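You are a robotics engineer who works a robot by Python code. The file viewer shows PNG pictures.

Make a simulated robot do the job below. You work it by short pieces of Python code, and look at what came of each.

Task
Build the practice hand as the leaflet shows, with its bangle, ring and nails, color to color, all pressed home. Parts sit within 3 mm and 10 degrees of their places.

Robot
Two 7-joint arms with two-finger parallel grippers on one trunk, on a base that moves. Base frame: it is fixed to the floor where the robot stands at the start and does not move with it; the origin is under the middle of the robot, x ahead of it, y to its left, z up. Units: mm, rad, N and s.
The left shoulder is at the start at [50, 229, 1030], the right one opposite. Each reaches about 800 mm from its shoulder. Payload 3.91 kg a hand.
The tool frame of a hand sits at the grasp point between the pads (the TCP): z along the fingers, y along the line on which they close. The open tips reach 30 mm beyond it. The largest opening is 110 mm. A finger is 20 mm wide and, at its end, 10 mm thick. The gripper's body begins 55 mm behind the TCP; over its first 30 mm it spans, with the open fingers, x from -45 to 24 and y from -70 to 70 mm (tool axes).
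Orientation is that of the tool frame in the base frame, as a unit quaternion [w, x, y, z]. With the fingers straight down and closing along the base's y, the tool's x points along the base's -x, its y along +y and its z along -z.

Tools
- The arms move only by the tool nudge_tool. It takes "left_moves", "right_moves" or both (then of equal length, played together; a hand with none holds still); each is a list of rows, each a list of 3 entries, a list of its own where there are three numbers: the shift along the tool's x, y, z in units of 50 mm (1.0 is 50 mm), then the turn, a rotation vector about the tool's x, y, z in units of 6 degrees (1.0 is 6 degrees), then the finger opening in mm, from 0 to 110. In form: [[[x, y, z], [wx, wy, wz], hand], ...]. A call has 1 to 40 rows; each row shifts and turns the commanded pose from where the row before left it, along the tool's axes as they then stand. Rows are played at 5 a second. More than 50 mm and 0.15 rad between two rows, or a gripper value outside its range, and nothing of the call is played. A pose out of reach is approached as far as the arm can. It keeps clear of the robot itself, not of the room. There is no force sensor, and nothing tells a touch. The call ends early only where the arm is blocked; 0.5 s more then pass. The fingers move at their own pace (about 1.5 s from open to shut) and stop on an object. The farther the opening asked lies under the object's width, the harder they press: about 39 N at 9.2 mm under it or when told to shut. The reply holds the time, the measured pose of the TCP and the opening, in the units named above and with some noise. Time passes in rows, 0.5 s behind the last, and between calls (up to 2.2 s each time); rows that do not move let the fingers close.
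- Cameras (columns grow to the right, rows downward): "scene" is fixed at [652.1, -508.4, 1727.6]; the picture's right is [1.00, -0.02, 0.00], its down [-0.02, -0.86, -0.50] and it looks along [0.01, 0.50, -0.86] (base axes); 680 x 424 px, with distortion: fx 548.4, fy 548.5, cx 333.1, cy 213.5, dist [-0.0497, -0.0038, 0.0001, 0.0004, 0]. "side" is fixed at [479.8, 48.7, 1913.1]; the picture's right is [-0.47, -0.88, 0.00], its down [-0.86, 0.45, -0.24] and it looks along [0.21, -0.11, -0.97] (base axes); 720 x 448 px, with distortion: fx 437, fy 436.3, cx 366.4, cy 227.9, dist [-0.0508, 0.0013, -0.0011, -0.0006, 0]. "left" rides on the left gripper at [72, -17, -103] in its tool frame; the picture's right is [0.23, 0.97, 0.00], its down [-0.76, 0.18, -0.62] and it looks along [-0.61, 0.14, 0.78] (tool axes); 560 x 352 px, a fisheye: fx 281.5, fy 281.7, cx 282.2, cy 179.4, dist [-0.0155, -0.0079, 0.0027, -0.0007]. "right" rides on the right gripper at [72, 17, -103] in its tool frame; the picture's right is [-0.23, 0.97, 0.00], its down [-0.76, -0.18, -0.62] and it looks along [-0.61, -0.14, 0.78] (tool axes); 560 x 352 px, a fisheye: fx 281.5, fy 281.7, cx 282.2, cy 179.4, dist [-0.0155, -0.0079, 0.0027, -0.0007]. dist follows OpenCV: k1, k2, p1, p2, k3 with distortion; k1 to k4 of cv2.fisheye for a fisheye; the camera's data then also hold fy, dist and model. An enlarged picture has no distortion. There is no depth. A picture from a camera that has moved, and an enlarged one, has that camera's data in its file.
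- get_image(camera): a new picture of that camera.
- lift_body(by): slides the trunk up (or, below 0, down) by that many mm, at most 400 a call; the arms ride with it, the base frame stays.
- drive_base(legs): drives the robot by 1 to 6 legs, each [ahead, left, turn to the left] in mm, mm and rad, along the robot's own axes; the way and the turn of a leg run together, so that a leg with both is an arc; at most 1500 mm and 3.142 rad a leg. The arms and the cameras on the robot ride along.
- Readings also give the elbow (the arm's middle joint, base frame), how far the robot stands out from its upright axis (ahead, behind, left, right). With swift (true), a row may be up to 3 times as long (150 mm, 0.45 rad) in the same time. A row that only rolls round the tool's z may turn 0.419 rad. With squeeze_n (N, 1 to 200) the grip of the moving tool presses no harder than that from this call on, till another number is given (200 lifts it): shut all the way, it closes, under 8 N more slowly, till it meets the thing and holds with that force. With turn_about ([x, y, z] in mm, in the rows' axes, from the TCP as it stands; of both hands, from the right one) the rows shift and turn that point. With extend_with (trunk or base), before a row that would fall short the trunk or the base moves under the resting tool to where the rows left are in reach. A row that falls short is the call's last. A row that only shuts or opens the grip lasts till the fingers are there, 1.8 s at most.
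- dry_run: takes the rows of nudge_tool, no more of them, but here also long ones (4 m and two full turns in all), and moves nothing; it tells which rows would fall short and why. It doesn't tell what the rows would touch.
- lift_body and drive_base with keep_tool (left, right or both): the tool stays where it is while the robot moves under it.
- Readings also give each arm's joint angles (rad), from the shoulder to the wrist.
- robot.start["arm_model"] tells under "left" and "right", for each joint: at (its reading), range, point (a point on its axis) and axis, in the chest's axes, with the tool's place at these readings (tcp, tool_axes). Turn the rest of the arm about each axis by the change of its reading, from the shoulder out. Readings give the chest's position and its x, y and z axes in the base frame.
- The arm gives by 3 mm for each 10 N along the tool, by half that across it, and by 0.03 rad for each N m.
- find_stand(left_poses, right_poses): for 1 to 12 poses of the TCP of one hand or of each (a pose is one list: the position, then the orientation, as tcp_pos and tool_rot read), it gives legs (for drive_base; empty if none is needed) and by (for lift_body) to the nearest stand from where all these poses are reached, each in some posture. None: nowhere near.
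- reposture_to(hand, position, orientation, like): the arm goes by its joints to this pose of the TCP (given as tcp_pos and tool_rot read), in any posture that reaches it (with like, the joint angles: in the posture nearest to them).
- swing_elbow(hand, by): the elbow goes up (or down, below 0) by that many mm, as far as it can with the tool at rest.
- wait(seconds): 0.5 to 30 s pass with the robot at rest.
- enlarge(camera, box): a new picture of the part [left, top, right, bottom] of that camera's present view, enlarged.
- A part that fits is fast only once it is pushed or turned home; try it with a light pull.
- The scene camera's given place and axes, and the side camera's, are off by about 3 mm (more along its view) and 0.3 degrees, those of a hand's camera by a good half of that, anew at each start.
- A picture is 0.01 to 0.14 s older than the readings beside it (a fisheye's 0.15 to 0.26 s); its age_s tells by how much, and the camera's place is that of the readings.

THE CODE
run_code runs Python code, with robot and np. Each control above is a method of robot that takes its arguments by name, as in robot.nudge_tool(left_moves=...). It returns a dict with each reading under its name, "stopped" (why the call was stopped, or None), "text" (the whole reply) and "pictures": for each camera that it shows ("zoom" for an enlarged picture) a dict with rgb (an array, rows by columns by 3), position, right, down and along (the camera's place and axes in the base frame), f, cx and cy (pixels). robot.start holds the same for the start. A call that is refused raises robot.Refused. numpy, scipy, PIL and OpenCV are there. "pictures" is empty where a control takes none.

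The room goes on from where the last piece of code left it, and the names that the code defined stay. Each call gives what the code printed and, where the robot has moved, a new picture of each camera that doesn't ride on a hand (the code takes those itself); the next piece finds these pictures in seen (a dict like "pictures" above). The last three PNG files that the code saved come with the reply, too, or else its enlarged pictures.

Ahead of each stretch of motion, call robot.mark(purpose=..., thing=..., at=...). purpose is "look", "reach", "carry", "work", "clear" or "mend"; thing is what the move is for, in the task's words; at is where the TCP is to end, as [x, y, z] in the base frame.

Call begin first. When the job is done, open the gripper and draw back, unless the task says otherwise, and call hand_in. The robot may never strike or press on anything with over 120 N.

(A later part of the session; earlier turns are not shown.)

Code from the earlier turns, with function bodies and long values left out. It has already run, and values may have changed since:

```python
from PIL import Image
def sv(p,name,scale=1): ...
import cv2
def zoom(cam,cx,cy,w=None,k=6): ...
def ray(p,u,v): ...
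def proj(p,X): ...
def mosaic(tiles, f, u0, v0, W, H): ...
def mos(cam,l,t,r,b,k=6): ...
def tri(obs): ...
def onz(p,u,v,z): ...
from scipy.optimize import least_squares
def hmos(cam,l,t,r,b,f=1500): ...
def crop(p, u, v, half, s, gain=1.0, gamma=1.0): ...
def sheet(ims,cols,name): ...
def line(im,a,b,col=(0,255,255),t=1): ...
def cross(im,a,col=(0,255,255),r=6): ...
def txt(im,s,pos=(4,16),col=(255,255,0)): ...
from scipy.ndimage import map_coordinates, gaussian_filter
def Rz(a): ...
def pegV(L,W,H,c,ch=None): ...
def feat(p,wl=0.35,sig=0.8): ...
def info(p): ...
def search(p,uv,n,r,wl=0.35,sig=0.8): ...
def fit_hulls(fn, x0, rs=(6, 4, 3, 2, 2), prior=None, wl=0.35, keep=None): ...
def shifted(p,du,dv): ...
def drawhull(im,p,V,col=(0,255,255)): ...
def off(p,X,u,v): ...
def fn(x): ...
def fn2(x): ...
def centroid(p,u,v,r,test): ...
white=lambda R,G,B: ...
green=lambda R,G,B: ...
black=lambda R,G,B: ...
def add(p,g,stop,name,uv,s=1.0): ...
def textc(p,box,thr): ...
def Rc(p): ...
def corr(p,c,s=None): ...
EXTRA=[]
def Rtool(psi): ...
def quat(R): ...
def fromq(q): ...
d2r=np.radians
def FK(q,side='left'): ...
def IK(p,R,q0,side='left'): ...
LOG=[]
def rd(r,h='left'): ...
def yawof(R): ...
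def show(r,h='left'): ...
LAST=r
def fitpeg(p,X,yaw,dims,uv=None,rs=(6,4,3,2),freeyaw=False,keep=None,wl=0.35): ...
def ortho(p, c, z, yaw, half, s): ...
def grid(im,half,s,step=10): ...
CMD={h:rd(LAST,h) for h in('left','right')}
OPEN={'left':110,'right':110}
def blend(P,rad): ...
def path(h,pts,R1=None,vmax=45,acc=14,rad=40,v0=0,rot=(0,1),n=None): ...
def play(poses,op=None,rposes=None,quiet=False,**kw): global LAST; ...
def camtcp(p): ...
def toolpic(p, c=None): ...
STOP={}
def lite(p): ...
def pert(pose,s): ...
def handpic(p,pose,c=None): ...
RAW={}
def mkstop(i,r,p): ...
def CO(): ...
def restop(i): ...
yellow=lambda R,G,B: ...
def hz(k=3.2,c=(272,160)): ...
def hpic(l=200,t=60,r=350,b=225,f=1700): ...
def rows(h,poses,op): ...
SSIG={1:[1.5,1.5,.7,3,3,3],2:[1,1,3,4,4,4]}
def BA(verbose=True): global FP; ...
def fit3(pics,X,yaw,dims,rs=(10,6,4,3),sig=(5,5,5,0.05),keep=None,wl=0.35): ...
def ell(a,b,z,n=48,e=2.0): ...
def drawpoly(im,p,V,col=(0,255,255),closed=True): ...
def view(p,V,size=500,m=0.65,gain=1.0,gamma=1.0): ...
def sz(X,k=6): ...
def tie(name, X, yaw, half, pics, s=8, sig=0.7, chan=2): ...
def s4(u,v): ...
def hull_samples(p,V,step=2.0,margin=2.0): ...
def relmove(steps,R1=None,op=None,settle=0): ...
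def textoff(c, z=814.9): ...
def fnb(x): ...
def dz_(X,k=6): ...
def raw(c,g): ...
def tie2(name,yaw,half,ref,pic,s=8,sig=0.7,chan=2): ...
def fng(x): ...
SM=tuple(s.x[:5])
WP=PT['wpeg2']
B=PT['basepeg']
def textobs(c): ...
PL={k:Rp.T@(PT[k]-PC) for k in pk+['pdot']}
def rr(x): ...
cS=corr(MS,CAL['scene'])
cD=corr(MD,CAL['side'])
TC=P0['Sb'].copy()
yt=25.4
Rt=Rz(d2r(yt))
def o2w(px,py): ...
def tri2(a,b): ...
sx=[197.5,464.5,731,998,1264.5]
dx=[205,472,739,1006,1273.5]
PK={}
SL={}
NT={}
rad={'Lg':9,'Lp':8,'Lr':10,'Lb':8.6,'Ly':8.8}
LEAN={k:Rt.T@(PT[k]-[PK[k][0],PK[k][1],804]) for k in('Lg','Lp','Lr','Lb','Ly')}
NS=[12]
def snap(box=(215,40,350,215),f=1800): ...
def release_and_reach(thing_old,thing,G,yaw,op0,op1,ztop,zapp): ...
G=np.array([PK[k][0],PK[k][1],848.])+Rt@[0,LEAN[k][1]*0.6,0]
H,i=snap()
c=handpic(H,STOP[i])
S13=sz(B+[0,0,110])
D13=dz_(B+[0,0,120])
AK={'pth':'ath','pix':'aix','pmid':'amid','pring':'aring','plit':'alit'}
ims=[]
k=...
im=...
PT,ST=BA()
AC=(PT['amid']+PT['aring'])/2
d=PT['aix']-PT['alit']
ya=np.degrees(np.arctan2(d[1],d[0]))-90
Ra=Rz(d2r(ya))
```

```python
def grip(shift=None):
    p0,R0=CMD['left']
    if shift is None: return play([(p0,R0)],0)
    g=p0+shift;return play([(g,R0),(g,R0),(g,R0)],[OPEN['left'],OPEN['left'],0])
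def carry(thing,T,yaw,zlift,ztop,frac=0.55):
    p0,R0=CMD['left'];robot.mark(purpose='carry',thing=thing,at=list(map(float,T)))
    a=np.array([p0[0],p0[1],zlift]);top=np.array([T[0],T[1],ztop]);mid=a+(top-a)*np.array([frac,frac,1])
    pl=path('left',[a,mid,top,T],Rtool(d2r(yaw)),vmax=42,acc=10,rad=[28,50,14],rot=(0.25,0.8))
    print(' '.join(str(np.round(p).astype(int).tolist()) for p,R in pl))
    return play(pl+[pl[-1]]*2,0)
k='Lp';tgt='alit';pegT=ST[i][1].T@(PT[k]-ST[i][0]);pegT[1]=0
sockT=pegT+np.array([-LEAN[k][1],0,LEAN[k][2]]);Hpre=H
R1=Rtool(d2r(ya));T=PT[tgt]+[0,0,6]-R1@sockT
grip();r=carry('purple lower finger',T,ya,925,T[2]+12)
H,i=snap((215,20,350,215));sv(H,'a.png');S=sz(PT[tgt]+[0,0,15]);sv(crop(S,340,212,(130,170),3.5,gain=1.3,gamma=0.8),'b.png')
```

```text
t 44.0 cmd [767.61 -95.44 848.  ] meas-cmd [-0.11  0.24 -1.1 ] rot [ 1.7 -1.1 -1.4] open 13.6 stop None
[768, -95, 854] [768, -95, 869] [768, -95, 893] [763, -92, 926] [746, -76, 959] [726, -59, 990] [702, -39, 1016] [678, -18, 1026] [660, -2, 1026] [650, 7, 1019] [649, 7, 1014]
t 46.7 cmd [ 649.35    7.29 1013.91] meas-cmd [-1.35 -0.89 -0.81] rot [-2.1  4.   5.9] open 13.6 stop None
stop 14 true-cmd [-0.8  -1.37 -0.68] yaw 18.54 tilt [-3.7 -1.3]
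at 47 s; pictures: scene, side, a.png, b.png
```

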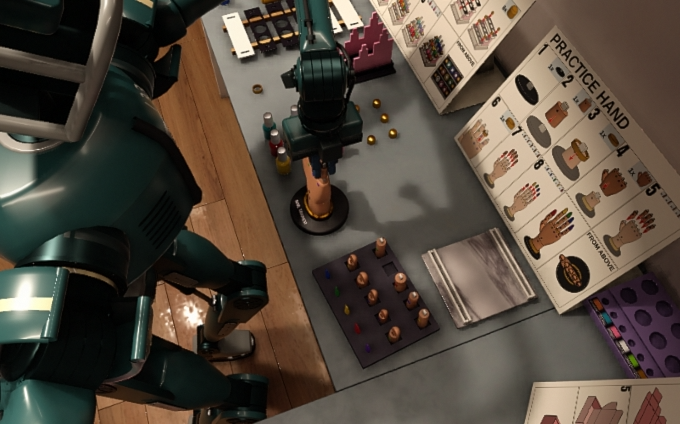

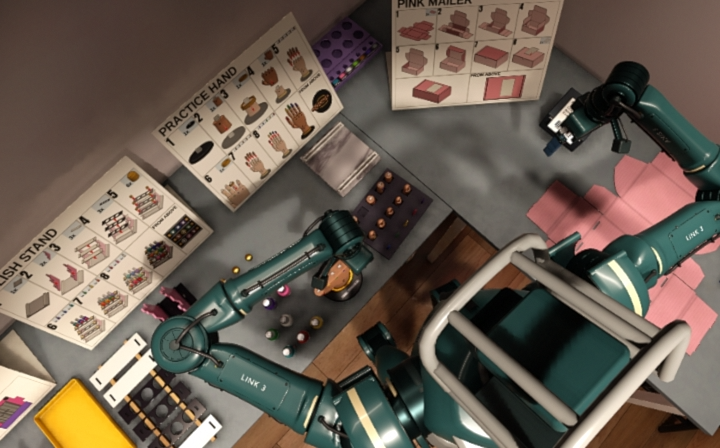

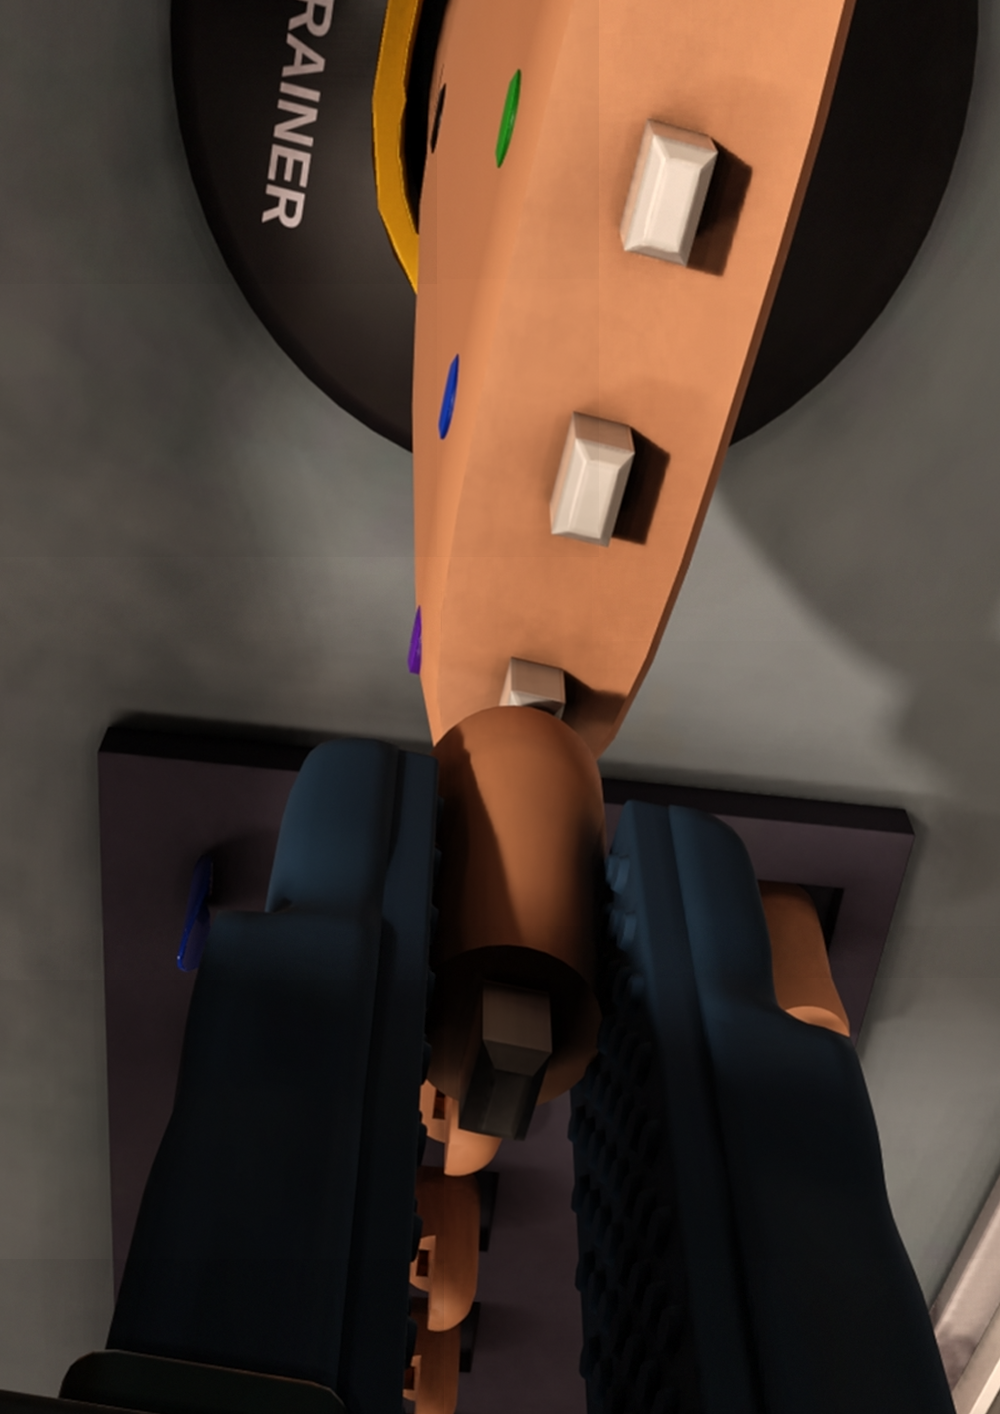

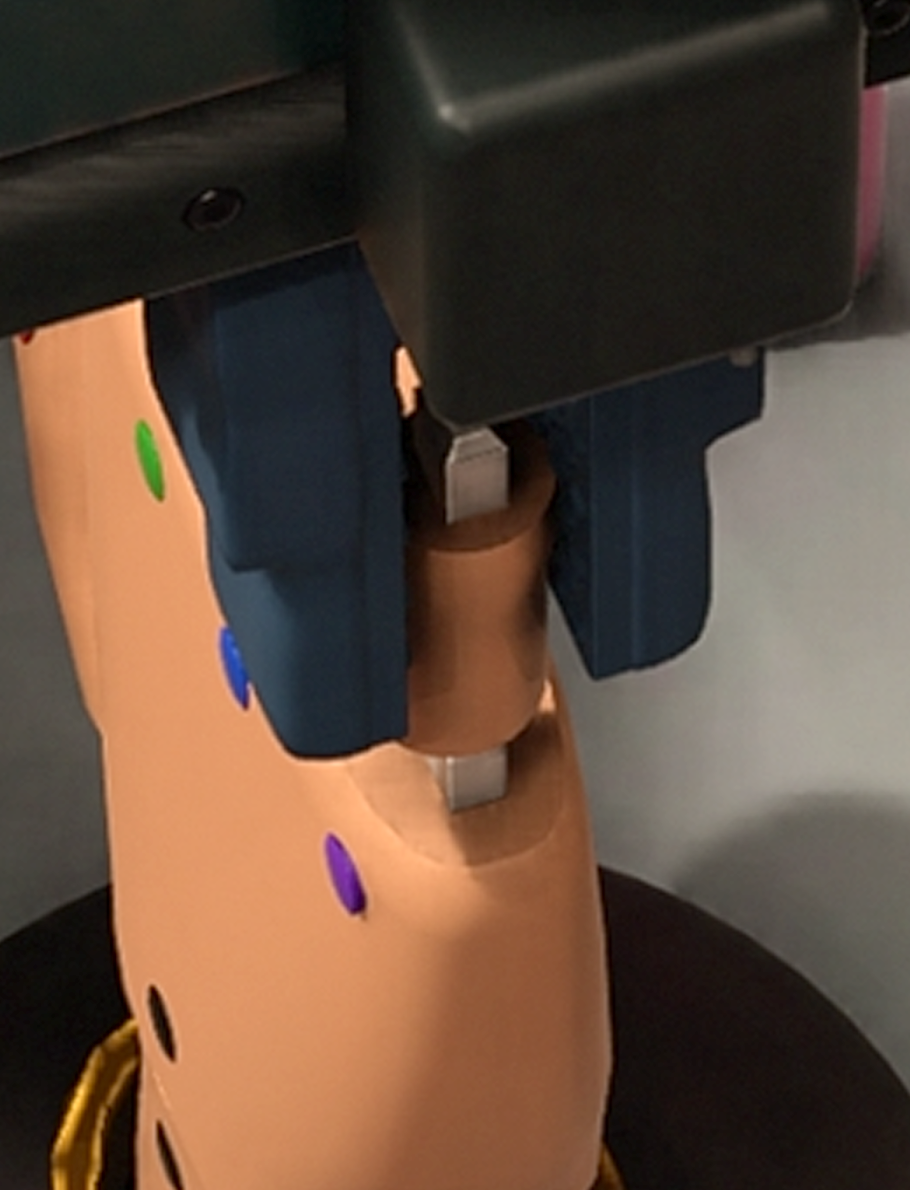

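```python
def locate(H,i,pegs,extra=()):
    c=handpic(H,STOP[i]);ob=list(extra);ims=[]
    for a in pegs:
        uv,_,e,im=fitpeg(c,PT[a],ya if a[0]!='L' else yt,SM,rs=(14,9,5,3));ob.append((PT[a],uv,1.0));ims.append(im);txt(im,'%s %.1f'%(a,e))
    def rr(x):
        cc=handpic(lite(H),pert(STOP[i],x));return np.concatenate([x/[.6,.6,.5,2.2,2.2,2.2]]+[(proj(cc,X)-uv)/s for X,uv,s in ob])
    s=least_squares(rr,np.zeros(6));print('hand fix',np.round(s.x,2),'res',np.round(s.fun[6:],1))
    return pert(STOP[i],s.x),ims
def arcfit(pics,X0,r0,sig=(1,1,0.7,0.5),span=65,rs=(1.0,0.6,0.35),wl=0.5):
    # rim circle seen as the outline nearest to each camera; search ranges in mm
    x0=np.array([*X0,r0]);x=x0.copy()
    for rr_ in rs:
        D=[]
        for p in pics:
            v=np.array(p['position'])-x[:3];a0=np.arctan2(v[1],v[0]);t=a0+d2r(np.linspace(-span,span,41));u=np.stack([np.cos(t),np.sin(t),0*t],-1)
            uv=proj(p,x[:3]+x[3]*u);tg=np.gradient(uv,axis=0);n=np.stack([tg[:,1],-tg[:,0]],-1);n/=np.linalg.norm(n,axis=1)[:,None]
            sc=p['f']/np.linalg.norm(v);e,g=search(p,uv,n,max(rr_*sc,2),wl);D.append((p,u,n,e,np.clip(g/np.percentile(g,60),0,1)/sc))
        def res(x): return np.concatenate([w*((proj(p,x[:3]+x[3]*u)-e)*n).sum(1)/0.25 for p,u,n,e,w in D]+[(x-x0)/sig])
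        s=least_squares(res,x,loss='soft_l1',f_scale=0.5);x=s.x
    return x,np.sqrt(np.mean(s.fun[:-4]**2))*0.25
def overlay(pics,X,circles=(),hulls=(),polys=(),half=22,size=620,gain=1.5):
    ims=[]
    for p in pics:
        sc=p['f']/np.linalg.norm(np.array(p['position'])-X);q=crop(p,*proj(p,X),half*sc,size/2/(half*sc),gain=gain,gamma=0.75);im=q['rgb'].copy()
        for cX,r_ in circles: drawpoly(im,q,ell(r_,r_,0)+cX)
        for V in hulls: drawhull(im,q,V,(0,255,0))
        for V in polys: drawpoly(im,q,V,(255,255,0))
        ims.append(im)
    return ims
def hover_lower(k,tgt,pegs,extra=()):
    pose,ims=locate(H,i,pegs,extra);c=handpic(H,pose)
    Pp=pose[0]+pose[1]@pegT;yw=yawof(pose[1])
    X,y,e,im2=fit3([c],Pp,yw,SM,rs=(12,8,5,3),sig=(1,1,0.01,0.05),wl=0.6);print('top peg in tool',np.round(pose[1].T@(X-pose[0]),2),'was',np.round(pegT,2),'yaw',round(y,1),round(e,2))
    s1=X+pose[1]@(sockT-pegT);x,e=arcfit([c,S],s1,rad[k]-0.5);print('socket by peg',np.round(s1,2),'by rim',np.round(x,2),round(e,2))
    print('to go by peg',np.round(PT[tgt]-s1,2),'by rim',np.round(PT[tgt]-x[:3],2),'tcp',np.round(pose[0],2))
    o=overlay([c,S],x[:3]+[0,0,12],[(x[:3],x[3])],[pegV(*SM)@Ra.T+PT[tgt],pegV(*SM)@Rz(d2r(y)).T+X],half=26,size=800)
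    sheet(o,2,'a.png');sheet(ims+[cv2.resize(m,(300,300)) for m in im2],4,'b.png');return pose,s1,x
pose,s1,x=hover_lower('Lp','alit',['amid','aring'])
```

```text
hand fix [ 0.45 -0.39  0.24 -0.12 -0.25 -0.64] res [ 0.4 -0.1 -0.4  0.2]
top peg in tool [-1.27  0.11  1.21] was [-1.01  0.    1.21] yaw 18.3 0.8
socket by peg [648.3    7.43 970.65] by rim [648.14   7.77 970.98   7.59] 0.1
to go by peg [ 0.33  2.04 -5.55] by rim [ 0.49  1.7  -5.89] tcp [ 648.99    5.53 1013.46]
at 47 s; pictures: a.png, b.png
```

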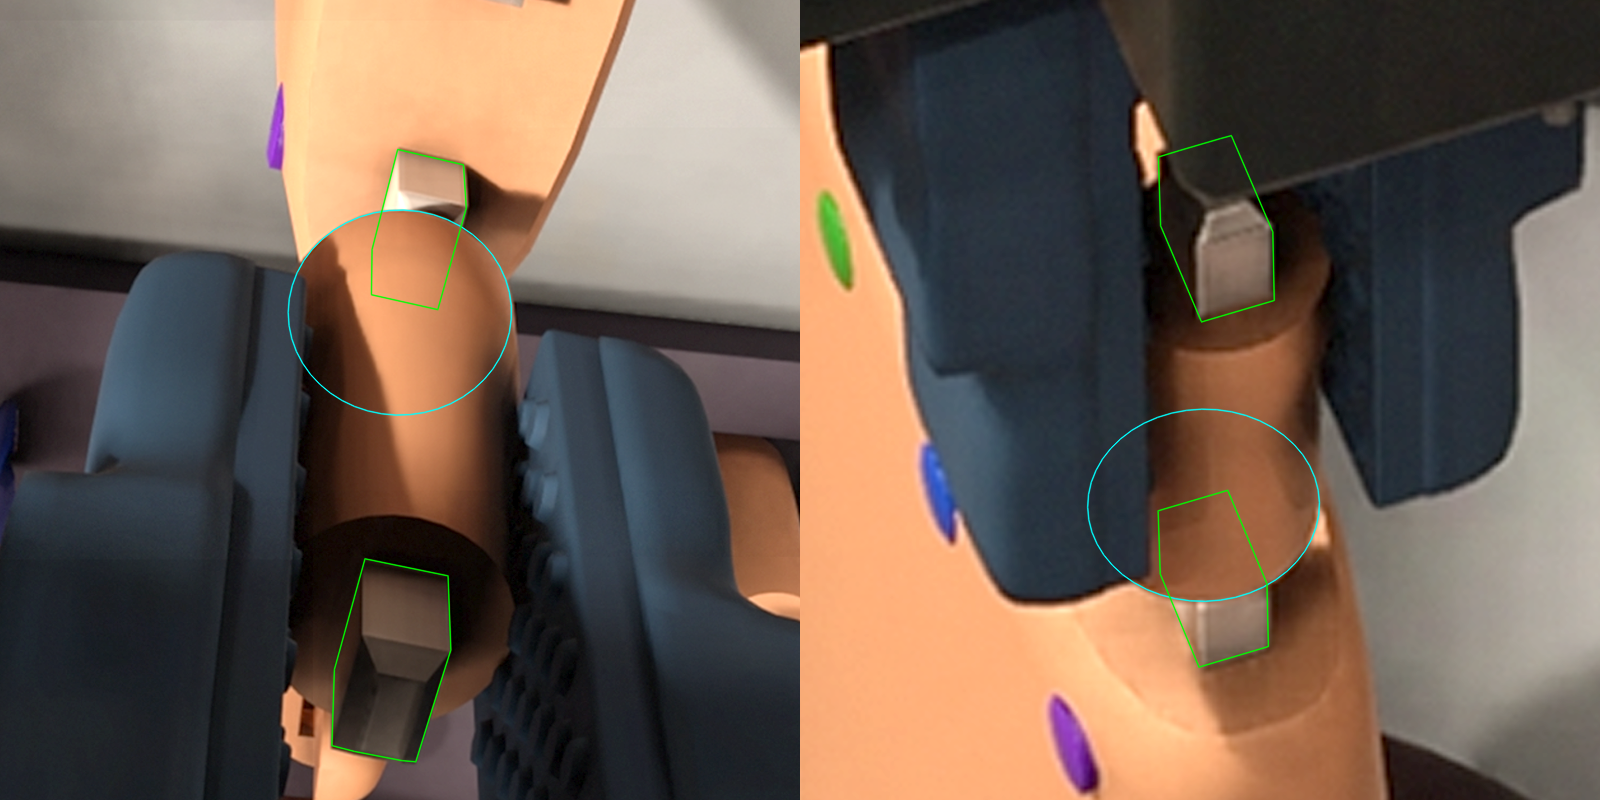

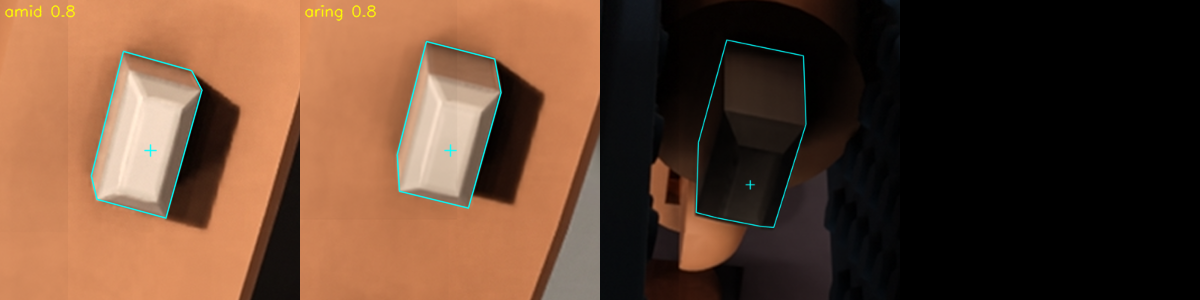

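```python
sock=(s1+x[:3])/2;sockT2=pose[1].T@(sock-pose[0]);d=PT[tgt]-sock+[0,0,1.5];print(d,sockT2)
robot.mark(purpose='carry',thing='purple lower finger',at=list(map(float,pose[0]+d+[0,0,-10.6])))
r=relmove([d*[1,1,.5],d],settle=1)
H,i=snap((235,20,330,130));pose2,ims=locate(H,i,['amid','aring']);print('to go',PT[tgt]-(pose2[0]+pose2[1]@sockT2))
```

```text
[ 0.41   1.873 -4.22 ] [ 2.218  0.087 42.644]
t 47.4 cmd [ 649.76    9.17 1009.69] meas-cmd [-0.66  0.83  0.21] rot [-2.1  4.   5.9] open 13.6 stop None
stop 15 true-cmd [ 0.03  0.23 -0.15] yaw 18.52 tilt [-4.1 -1.3]
hand fix [-0.85 -0.15  2.81 -0.34  0.47  0.12] res [ 1.5 -5.  -1.8  6.1]
to go [ 0.516 -1.834 -4.6  ]
at 47 s; pictures: scene, side, 371_zoom.png, 372_zoom.png, 373_zoom.png
```

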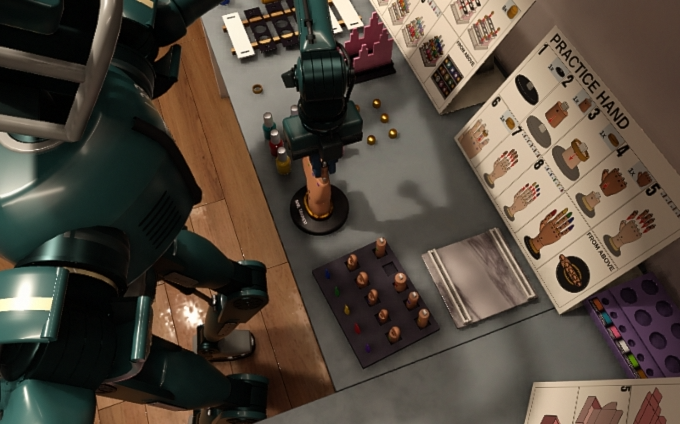

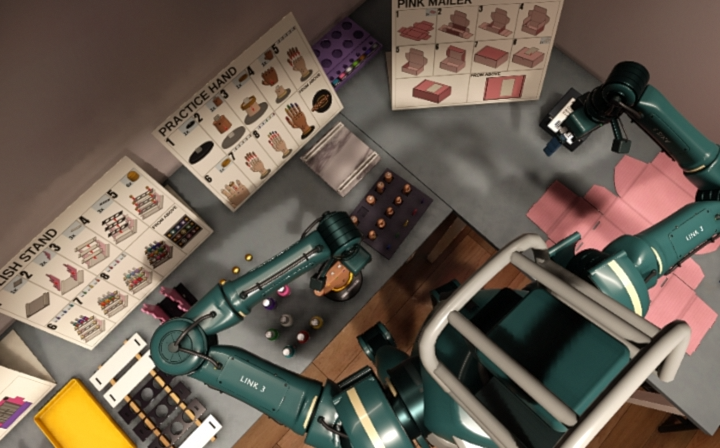

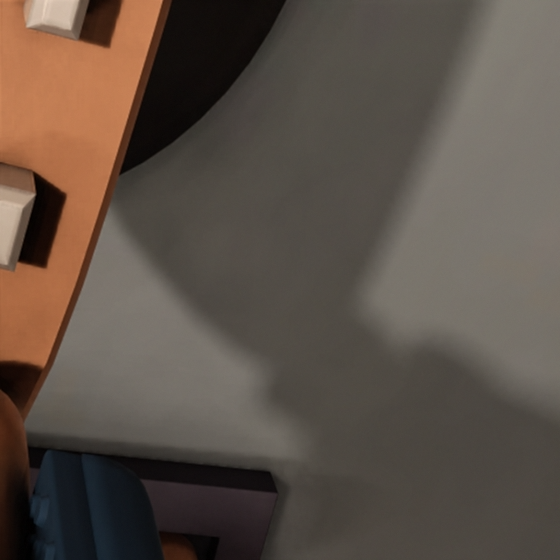

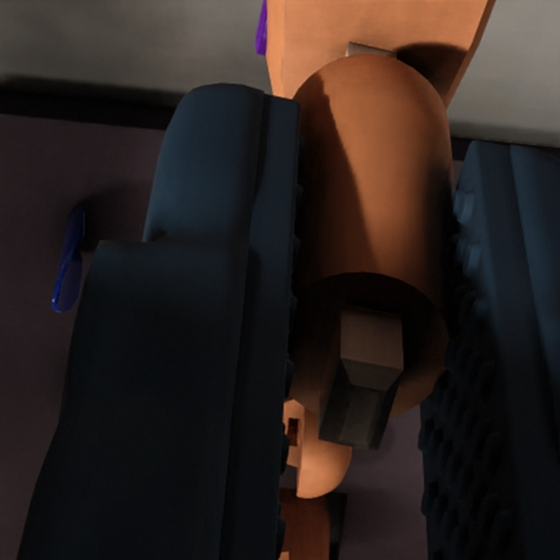

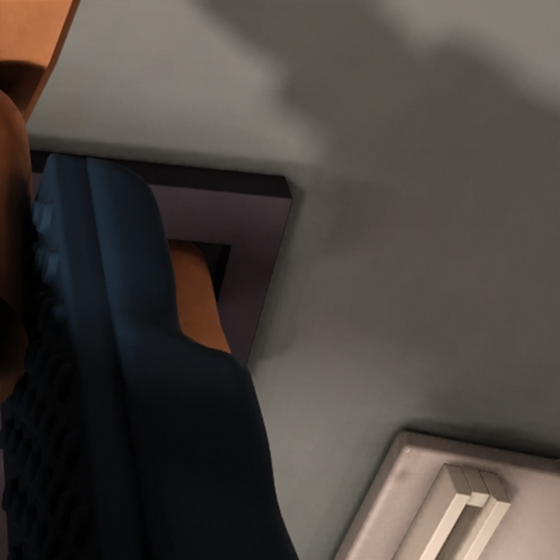

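```python
def coarse(p,V,R,wl=0.35):
    F=feat(p,wl);S_=hull_samples(p,V,step=4);a=S_[:,0].astype(int);b=S_[:,1].astype(int);t=S_[:,2:3];n=S_[:,3:5]
    uv=proj(p,V[a]*(1-t)+V[b]*t);g=np.arange(-R,R+.1,1.5);du,dv=np.meshgrid(g,g);D=np.stack([du.ravel(),dv.ravel()],-1)
    def smp(pts): return map_coordinates(F[...,1],[pts[...,1],pts[...,0]],order=1,mode='nearest')
    P=uv[None]+D[:,None];sc=np.clip(smp(P+2.5*n)-smp(P-2.5*n),-0.15,0.25).mean(1)   # skin outside, grey inside
    return D[sc.argmax()]
def locate(H,i,pegs,extra=(),pose0=None):
    pose0=STOP[i] if pose0 is None else pose0
    c=handpic(H,pose0);ob=list(extra);ims=[]
    for a in pegs:
        yw=ya if a[0]!='L' else yt
        d0=coarse(c,pegV(*SM)@Rz(d2r(yw)).T+PT[a],36)
        uv,_,e,im=fitpeg(c,PT[a],yw,SM,proj(c,PT[a])+d0,rs=(6,4,3));ob.append((PT[a],uv,1.0));ims.append(im);txt(im,'%s %.1f'%(a,e))
    def rr(x):
        cc=handpic(lite(H),pert(pose0,x));return np.concatenate([x/[.6,.6,.5,2.2,2.2,2.2]]+[(proj(cc,X)-uv)/s for X,uv,s in ob])
    s=least_squares(rr,np.zeros(6));print('hand fix',np.round(s.x,2),'res',np.round(s.fun[6:],1))
    return pert(pose0,s.x),ims
pose2,ims=locate(H,i,['amid','aring']);print('to go',PT[tgt]-(pose2[0]+pose2[1]@sockT2),'moved',pose2[0]-pose[0]);sheet(ims,2,'a.png');print(RAW[14][0],RAW[14][2],RAW[15][0],RAW[15][2])
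```

```text
hand fix [-0.22 -1.19  0.47 -0.62  0.17 -0.03] res [ 0.3 -0.4 -0.5  0.7]
to go [-0.124 -0.777 -2.266] moved [ 0.57   2.674 -3.454]
[ 648.     6.4 1013.1] [ 648.678    5.625 1013.632] [ 649.1   10.  1009.9] [ 650.149    8.891 1009.405]
at 47 s; pictures: a.png
```

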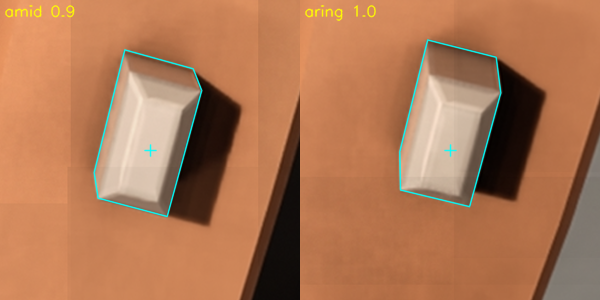

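```python
Sold=S;S=sz(PT[tgt]+[0,0,15]);c=handpic(H,pose2)
x2,e=arcfit([S],pose2[0]+pose2[1]@sockT2,x[3],sig=(1,1,0.3,0.01));x1,e=arcfit([Sold],sock,x[3],sig=(1,1,0.01,0.01));print(x1,x2,pose2[0]+pose2[1]@sockT2)
def track(pa,pb,X,half=40,R=30):
    u,v=np.round(proj(pa,X)).astype(int);A=cv2.cvtColor(np.asarray(pa['rgb']),cv2.COLOR_RGB2GRAY).astype(np.float32);s_=pa['f']/pb['f']
    M=np.array([[s_,0,pa['cx']-s_*pb['cx']],[0,s_,pa['cy']-s_*pb['cy']]]);Bm=cv2.warpAffine(cv2.cvtColor(np.asarray(pb['rgb']),cv2.COLOR_RGB2GRAY).astype(np.float32),M,A.shape[::-1],flags=cv2.INTER_CUBIC)
    hx,hy=(half,half) if np.isscalar(half) else half
    m=cv2.matchTemplate(Bm[v-hy-R:v+hy+R,u-hx-R:u+hx+R],A[v-hy:v+hy,u-hx:u+hx],cv2.TM_CCOEFF_NORMED);i_,j=np.unravel_index(m.argmax(),m.shape)
    di=0.5*(m[i_-1,j]-m[i_+1,j])/(m[i_-1,j]-2*m[i_,j]+m[i_+1,j]);dj=0.5*(m[i_,j-1]-m[i_,j+1])/(m[i_,j-1]-2*m[i_,j]+m[i_,j+1])
    return np.array([j+dj-R,i_+di-R]),m.max()
Xf=pose[0]+pose[1]@[-6,0,12];sh,q_=track(Sold,S,Xf,(30,22));print('scene shift',sh,q_,'by command',proj(Sold,Xf+d)-proj(Sold,Xf),'by hand fix',proj(Sold,Xf+pose2[0]-pose[0])-proj(Sold,Xf))
sheet(overlay([c,S],x2[:3]+[0,0,5],[(x2[:3],x2[3])],[pegV(*SM)@Ra.T+PT[tgt]],half=20,size=600),2,'a.png');
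```

```text
[648.166   7.877 970.818   7.595] [648.622  11.876 967.393   7.594] [648.753  10.248 967.364]
scene shift [ 1.489 -5.055] 0.97984934 by command [1.615 3.208] by hand fix [ 2.115 -0.85 ]
at 47 s; pictures: a.png
```

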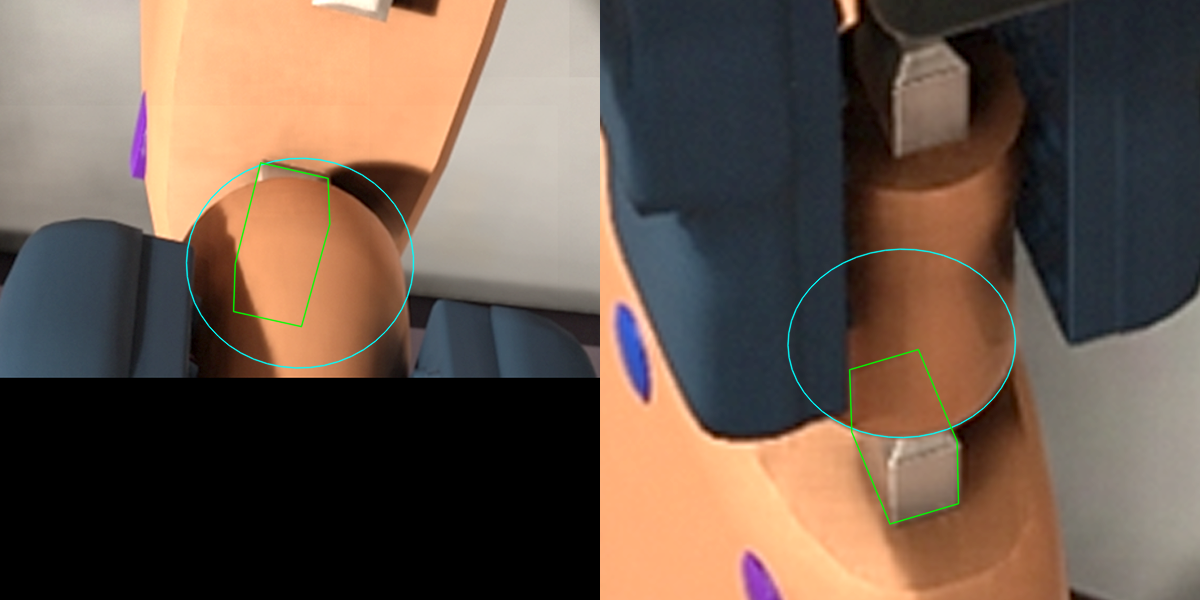

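```python
r=robot.wait(seconds=0.6);LAST=r;print(r['clock'],rd(r)[0]-CMD['left'][0],r['chest position'])
H,i=snap((235,20,330,130));S2_=sz(PT[tgt]+[0,0,15]);print('scene shift since',track(S,S2_,Xf,(30,22)));S=S2_
pose3,ims=locate(H,i,['amid','aring']);print('to go',PT[tgt]-(pose3[0]+pose3[1]@sockT2),'true-cmd',pose3[0]-CMD['left'][0])
x2,e=arcfit([S],pose3[0]+pose3[1]@sockT2,x[3],sig=(1,1,0.01,0.01));print('scene rim to go',PT[tgt]-x2[:3])
sheet(overlay([handpic(H,pose3),S],x2[:3]+[0,0,5],[(x2[:3],x2[3])],[pegV(*SM)@Ra.T+PT[tgt]],half=20,size=600),2,'a.png');
for t,cm,p,R,o in LOG: print(t,np.round(cm[0],1),np.round(p-cm[0],1))
```

```text
48.0 [-0.755  0.634  0.312] [317.0, -115.5, 1182.8]
stop 16 true-cmd [-0.11  0.05 -0.03] yaw 18.52 tilt [-4.  -1.4]
scene shift since (array([-0.526,  1.783]), np.float32(0.9805303))
hand fix [-0.33  0.16 -0.2   0.1   0.2  -0.17] res [ 0.1  0.2 -0.2 -0.4]
to go [ 0.122 -1.984 -1.72 ] true-cmd [-0.446  0.213 -0.227]
scene rim to go [ 0.164 -2.266 -1.72 ]
7.2 [762.2  51.3 925. ] [ 2.9  0.5 -1.3]
9.2 [764.1  52.7 856. ] [-1.6 -0.3  0.2]
11.7 [637.6  41.3 896. ] [-1.1  0.6 -0.2]
13.2 [639.5  42.5 881. ] [-0.8 -0.5  0.1]
14.7 [639.5  42.5 866. ] [-1.8 -0.8  6.1]
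15.8 [639.5  42.5 874.5] [-1.8 -0.7 -2.4]
17.1 [638.2  42.1 874.5] [-0.3 -0.6  0.3]
20.1 [859.3 166.2 833. ] [-1.4 -2.2 -0.1]
21.2 [859.8 168.2 833. ] [-2.5 -0.2 -0.1]
24.1 [638.4  40.6 908. ] [ 0.2  0.2 -2. ]
26.5 [638.4  40.6 844.5] [-0.  -0.5  3.7]
28.0 [638.4  40.6 851. ] [-0.8 -0.5  0.5]
28.9 [638.8  40.9 847.5] [-1.2  1.8 -0.1]
32.0 [894.7  27.9 893. ] [ 0.5 -1.6 -1.7]
32.8 [894.7  27.9 893. ] [ 0.6 -1.4 -1.9]
35.7 [638.8  39.7 987. ] [-1.5  0.6  0.9]
37.4 [640.6  39.5 968. ] [-2.4 -0.6  0.2]
38.8 [640.6  39.5 953.5] [-1.8  0.2  7. ]
39.7 [640.6  39.5 962.9] [-0.7  0.3 -2.5]
40.4 [640.6  39.5 962.9] [ 1.2 -1.1 -0.3]
43.2 [767.6 -95.4 848. ] [-0.1  0.3 -1.1]
44.0 [767.6 -95.4 848. ] [-0.1  0.2 -1.1]
46.7 [ 649.3    7.3 1013.9] [-1.3 -0.9 -0.8]
47.4 [ 649.8    9.2 1009.7] [-0.7  0.8  0.2]
at 48 s; pictures: scene, side, a.png
```

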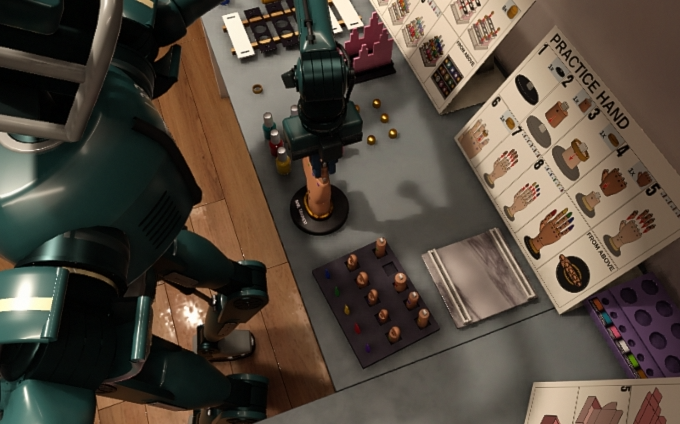

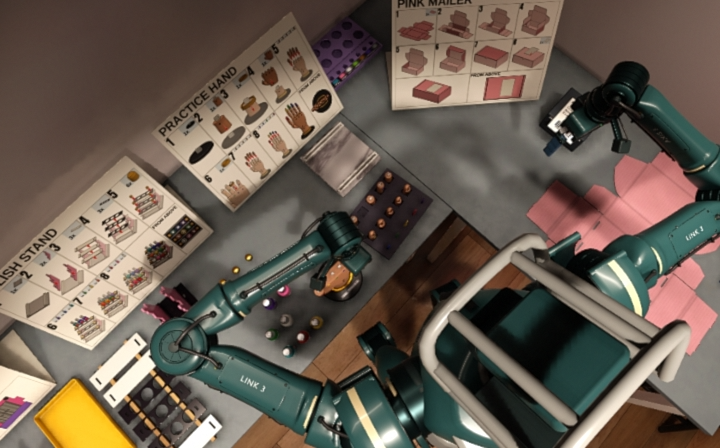

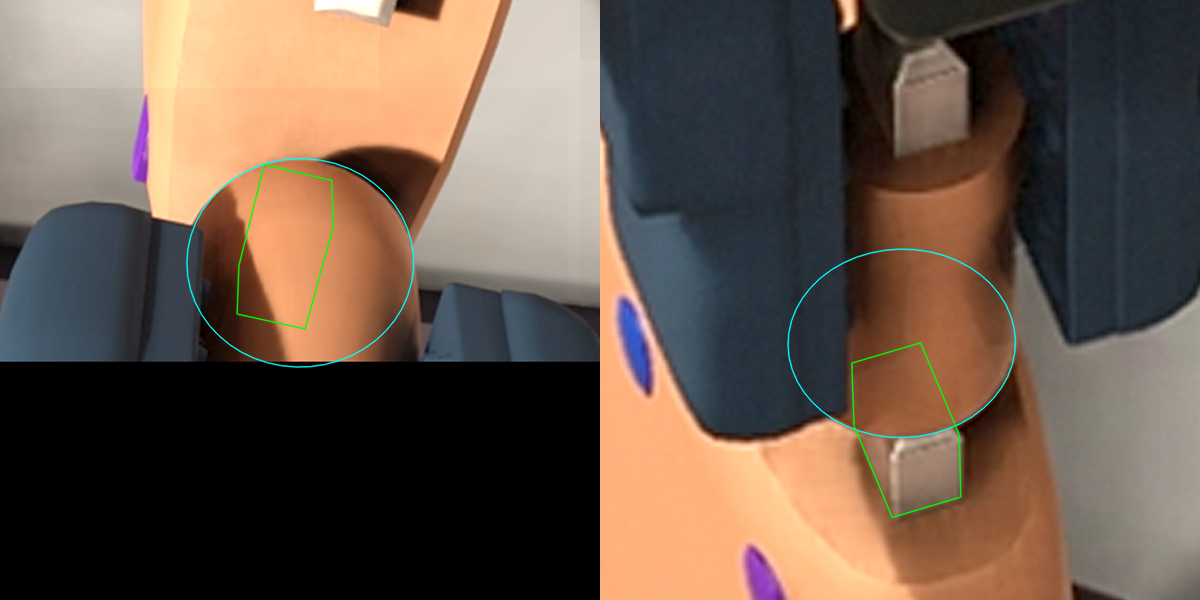

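```python
JL=[]
_play=play
def play(*a,**k):
    r=_play(*a,**k);JL.append((r['clock'],CMD['left'][0].copy(),rd(r)[0],np.array(r['left_joint angles']),np.array(r['chest position'])));return r
print(LAST['left_joint angles'])
r=relmove([[0.1,-1.1,-0.2],[0.15,-2.0,-0.5]],settle=3);print(r['left_joint angles'],r['chest position'])
def recheck(pegs,r_):
    global H,i,S,pose3
    H,i=snap((235,20,330,130));S=sz(PT[tgt]+[0,0,15])
    pose3,ims=locate(H,i,pegs);a=PT[tgt]-(pose3[0]+pose3[1]@sockT2)
    x2,e=arcfit([S],pose3[0]+pose3[1]@sockT2,r_,sig=(1,1,0.01,0.01));b=PT[tgt]-x2[:3];print('to go: hand',np.round(a,2),'scene',np.round(b,2),'true-cmd',np.round(pose3[0]-CMD['left'][0],2))
    sheet(overlay([handpic(H,pose3),S],x2[:3]+[0,0,5],[(x2[:3],x2[3])],[pegV(*SM)@Ra.T+PT[tgt]],half=16,size=400),2,'a.png');return a,b
a,b=recheck(['amid','aring'],x[3])
```

```text
[1.669, 0.691, -1.613, 2.206, 1.648, -1.543, 0.227]
t 49.1 cmd [ 649.91    7.17 1009.19] meas-cmd [-0.31 -0.47 -0.39] rot [-2.1  4.   3.1] open 13.6 stop None
[1.667, 0.682, -1.613, 2.204, 1.644, -1.541, 0.232] [317.0, -115.5, 1182.8]
stop 17 true-cmd [-0.37 -0.38 -0.77] yaw 18.43 tilt [-4.1 -1.2]
hand fix [-0.29  0.27 -0.09  0.12  0.16 -0.03] res [ 0.1  0.  -0.1 -0.1]
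to go: hand [ 0.18  0.34 -0.59] scene [ 0.35 -0.04 -0.59] true-cmd [-0.65 -0.12 -0.86]
at 49 s; pictures: scene, side, a.png
```

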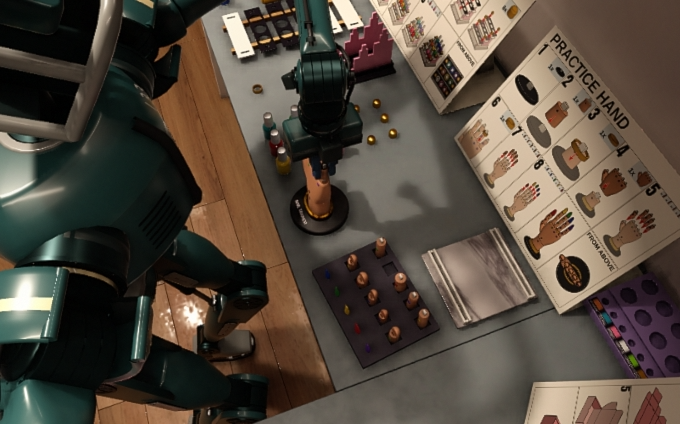

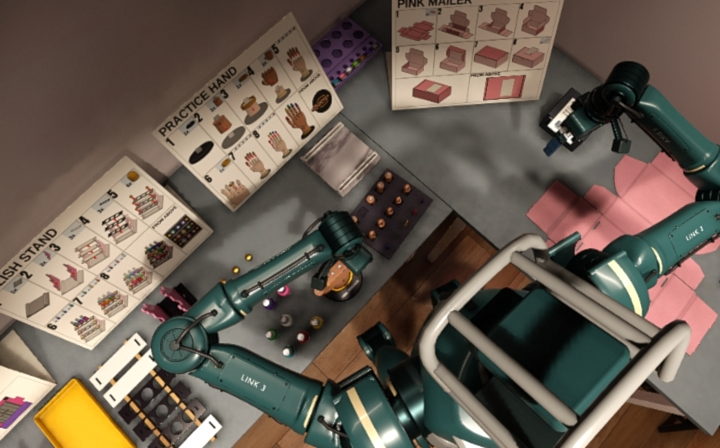

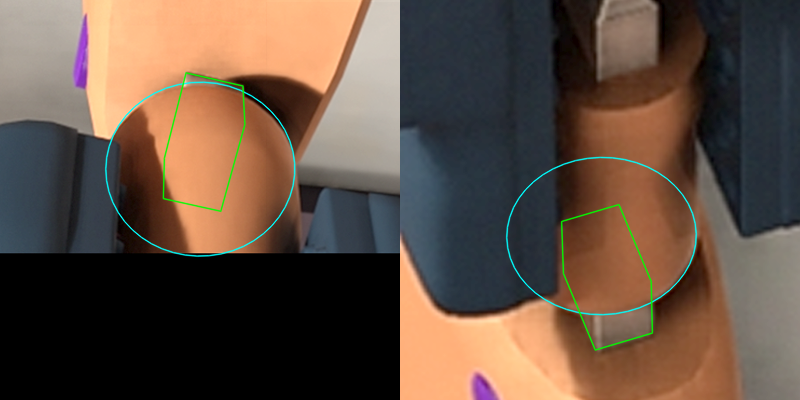

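```python
def insert(thing,d,gap,depth=9.1,press=5.5,pull=2.0):
    # d: sideways correction; gap: free height over the peg
    z0=rd(LAST)[0][2];e0=z0-CMD['left'][0][2];d=np.array([d[0],d[1],0]);seat=z0-gap-depth
    at=[float(CMD['left'][0][0]+d[0]),float(CMD['left'][0][1]+d[1]),float(seat)]
    robot.mark(purpose='carry',thing=thing,at=at)
    zs=np.linspace(0,gap+depth*0.55,int(np.ceil((gap+depth*0.55)/2.0))+1)[1:]
    r=relmove([d+[0,0,-z] for z in zs]);lag=rd(r)[0][2]-CMD['left'][0][2]-e0
    if lag>2.6: print('CAUGHT, lag',lag);return False
    robot.mark(purpose='work',thing='press home: '+thing,at=at)
    tot=CMD['left'][0][2]+e0-(seat-press);r=relmove([[0,0,-z] for z in np.linspace(0,tot,5)[1:]],settle=1);z1=rd(r)[0][2]
    print('pressed: above expected seat by %.2f'%(z1-seat))
    if z1-seat>1.3: return False
    robot.mark(purpose='work',thing='light pull: '+thing,at=at)
    up=z1+pull-CMD['left'][0][2];r=relmove([[0,0,up*.5],[0,0,up*.85],[0,0,up]],settle=1);g=rd(r)[0][2]-z1;print('pulled: gave %.2f'%g)
    return g<0.7
ok=insert('purple lower finger',[0.25,0.15],0.9);print(ok)
S=sz(PT[tgt]+[0,0,5]);H,i=snap((235,20,330,200));sheet([crop(S,340,212,(110,150),3,gain=1.3,gamma=0.8)['rgb'],cv2.resize(H['rgb'],None,fx=.7,fy=.7)],2,'a.png');
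```

```text
t 50.1 cmd [ 650.16    7.32 1003.28] meas-cmd [-0.76 -1.22  0.22] rot [-0.4  2.8  5.9] open 13.6 stop None
t 51.2 cmd [650.16   7.32 993.69] meas-cmd [-0.16  0.38  5.91] rot [2.8 0.4 3.1] open 13.6 stop None
pressed: above expected seat by 0.80
t 52.1 cmd [ 650.16    7.32 1001.6 ] meas-cmd [-0.26  0.88 -1.8 ] rot [ 0.  -0.   3.1] open 13.6 stop None
pulled: gave 0.20
True
stop 18 true-cmd [-0.21  0.7  -1.97] yaw 18.46 tilt [-0.9 -1.1]
at 52 s; pictures: scene, side, a.png
```

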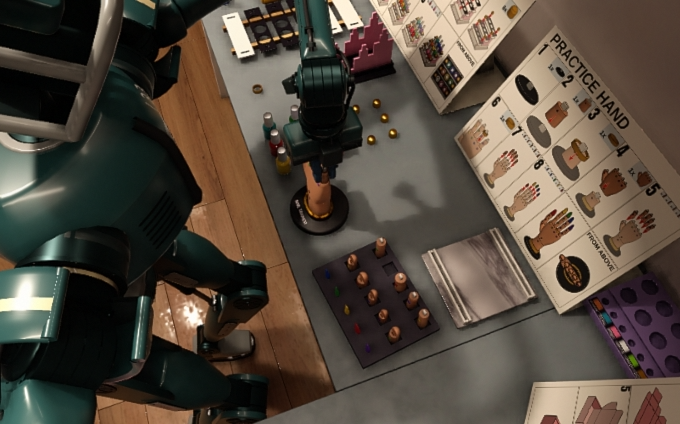

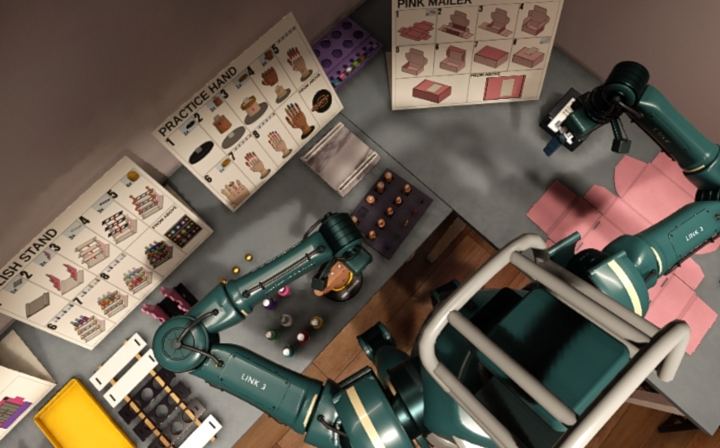

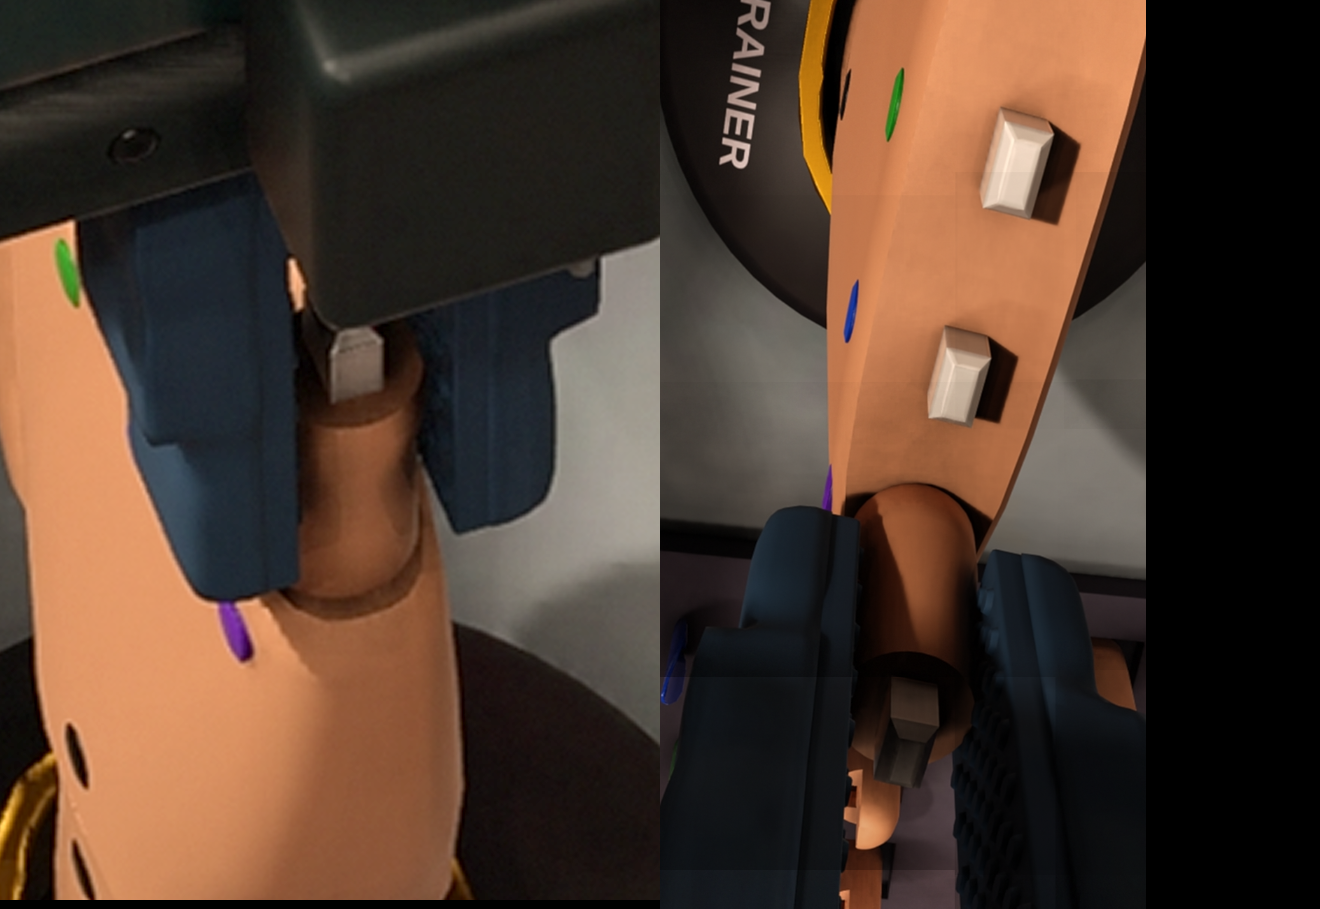

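```python
def release_and_reach(thing_old,thing,G,yaw,op0,op1,ztop,zapp,settle=3):
    p0,R0=CMD['left']
    robot.mark(purpose='clear',thing=thing_old,at=list(map(float,p0)))
    play([(p0,R0)],op0,quiet=True)
    robot.mark(purpose='reach',thing=thing,at=list(map(float,G)))
    top=np.array([p0[0],p0[1],ztop]);app=np.array([G[0],G[1],zapp]);dv=app-top;mid=top+dv*np.array([.45,.45,0.05])
    pl=path('left',[top,mid,app,G],Rtool(d2r(yaw)),vmax=42,acc=10,rad=[12,50,25],rot=(0.25,0.75))
    print(' '.join(str(np.round(p).astype(int).tolist()) for p,R in pl))
    return play(pl+[pl[-1]]*settle,[op0 if j<4 else op1 for j in range(len(pl)+settle)])
def pregrasp(k,others):
    global H,i,pose,pegT,sockT,Hpre
    H,i=snap((215,10,350,215));pose,ims=locate(H,i,[k]+others);pegT=pose[1].T@(PT[k]-pose[0]);print('peg in tool',np.round(pegT,2),'true-cmd',np.round(pose[0]-CMD['left'][0],2));Hpre=H
    c=handpic(H,pose);im=np.clip(255*(c['rgb']/255.*1.5)**0.75,0,255).astype(np.uint8)
    for kk in [k]+others: drawhull(im,c,pegV(*SM)@Rt.T+PT[kk]);drawpoly(im,c,ell(rad[kk]-.3,rad[kk]-.3,0)+[PK[kk][0],PK[kk][1],ZF])
    Image.fromarray(im).save('a.png');return c
ZF=804
k='Lb';G=np.array([PK[k][0],PK[k][1],854.])
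r=release_and_reach('purple lower finger','blue lower finger',G,yt,30,30,1046,930)
c=pregrasp('Lb',['Lr'])
S=sz(PT['alit']+[0,0,15]);D=dz_(PT['alit']+[0,0,15])
X,y,e,ims=fit3([S,D],PT['alit']+Ra@[0,-3.3,33],ya,SM,rs=(5,3,2));print('purple peg',X,Ra.T@(X-PT['alit']),y,e)
sheet([crop(S,340,212,(110,130),4,gain=1.3,gamma=0.8)['rgb']]+ims,3,'b.png');
```

```text
[650, 7, 1008] [650, 7, 1024] [656, 1, 1045] [679, -26, 1043] [707, -57, 1037] [731, -85, 1019] [753, -109, 993] [773, -133, 965] [793, -156, 936] [799, -162, 902] [799, -162, 876] [799, -162, 860] [799, -162, 854]
t 56.0 cmd [ 799.37 -162.42  854.  ] meas-cmd [ 0.23 -0.58  0.3 ] rot [ 4.5 -0.4  3.1] open 29.6 stop None
stop 19 true-cmd [ 0.27 -0.03  0.18] yaw 25.60 tilt [-0.6  4.6]
hand fix [ 0.   -0.74 -0.44 -0.06 -0.    0.13] res [ 0.1 -0.4 -0.1  0.3]
peg in tool [ 1.13  0.21 -2.92] true-cmd [ 0.27 -0.77 -0.27]
purple peg [649.698   6.173 998.07 ] [-0.015 -3.468 32.973] 18.694107399619025 0.6412995076508867
at 56 s; pictures: scene, side, a.png
```

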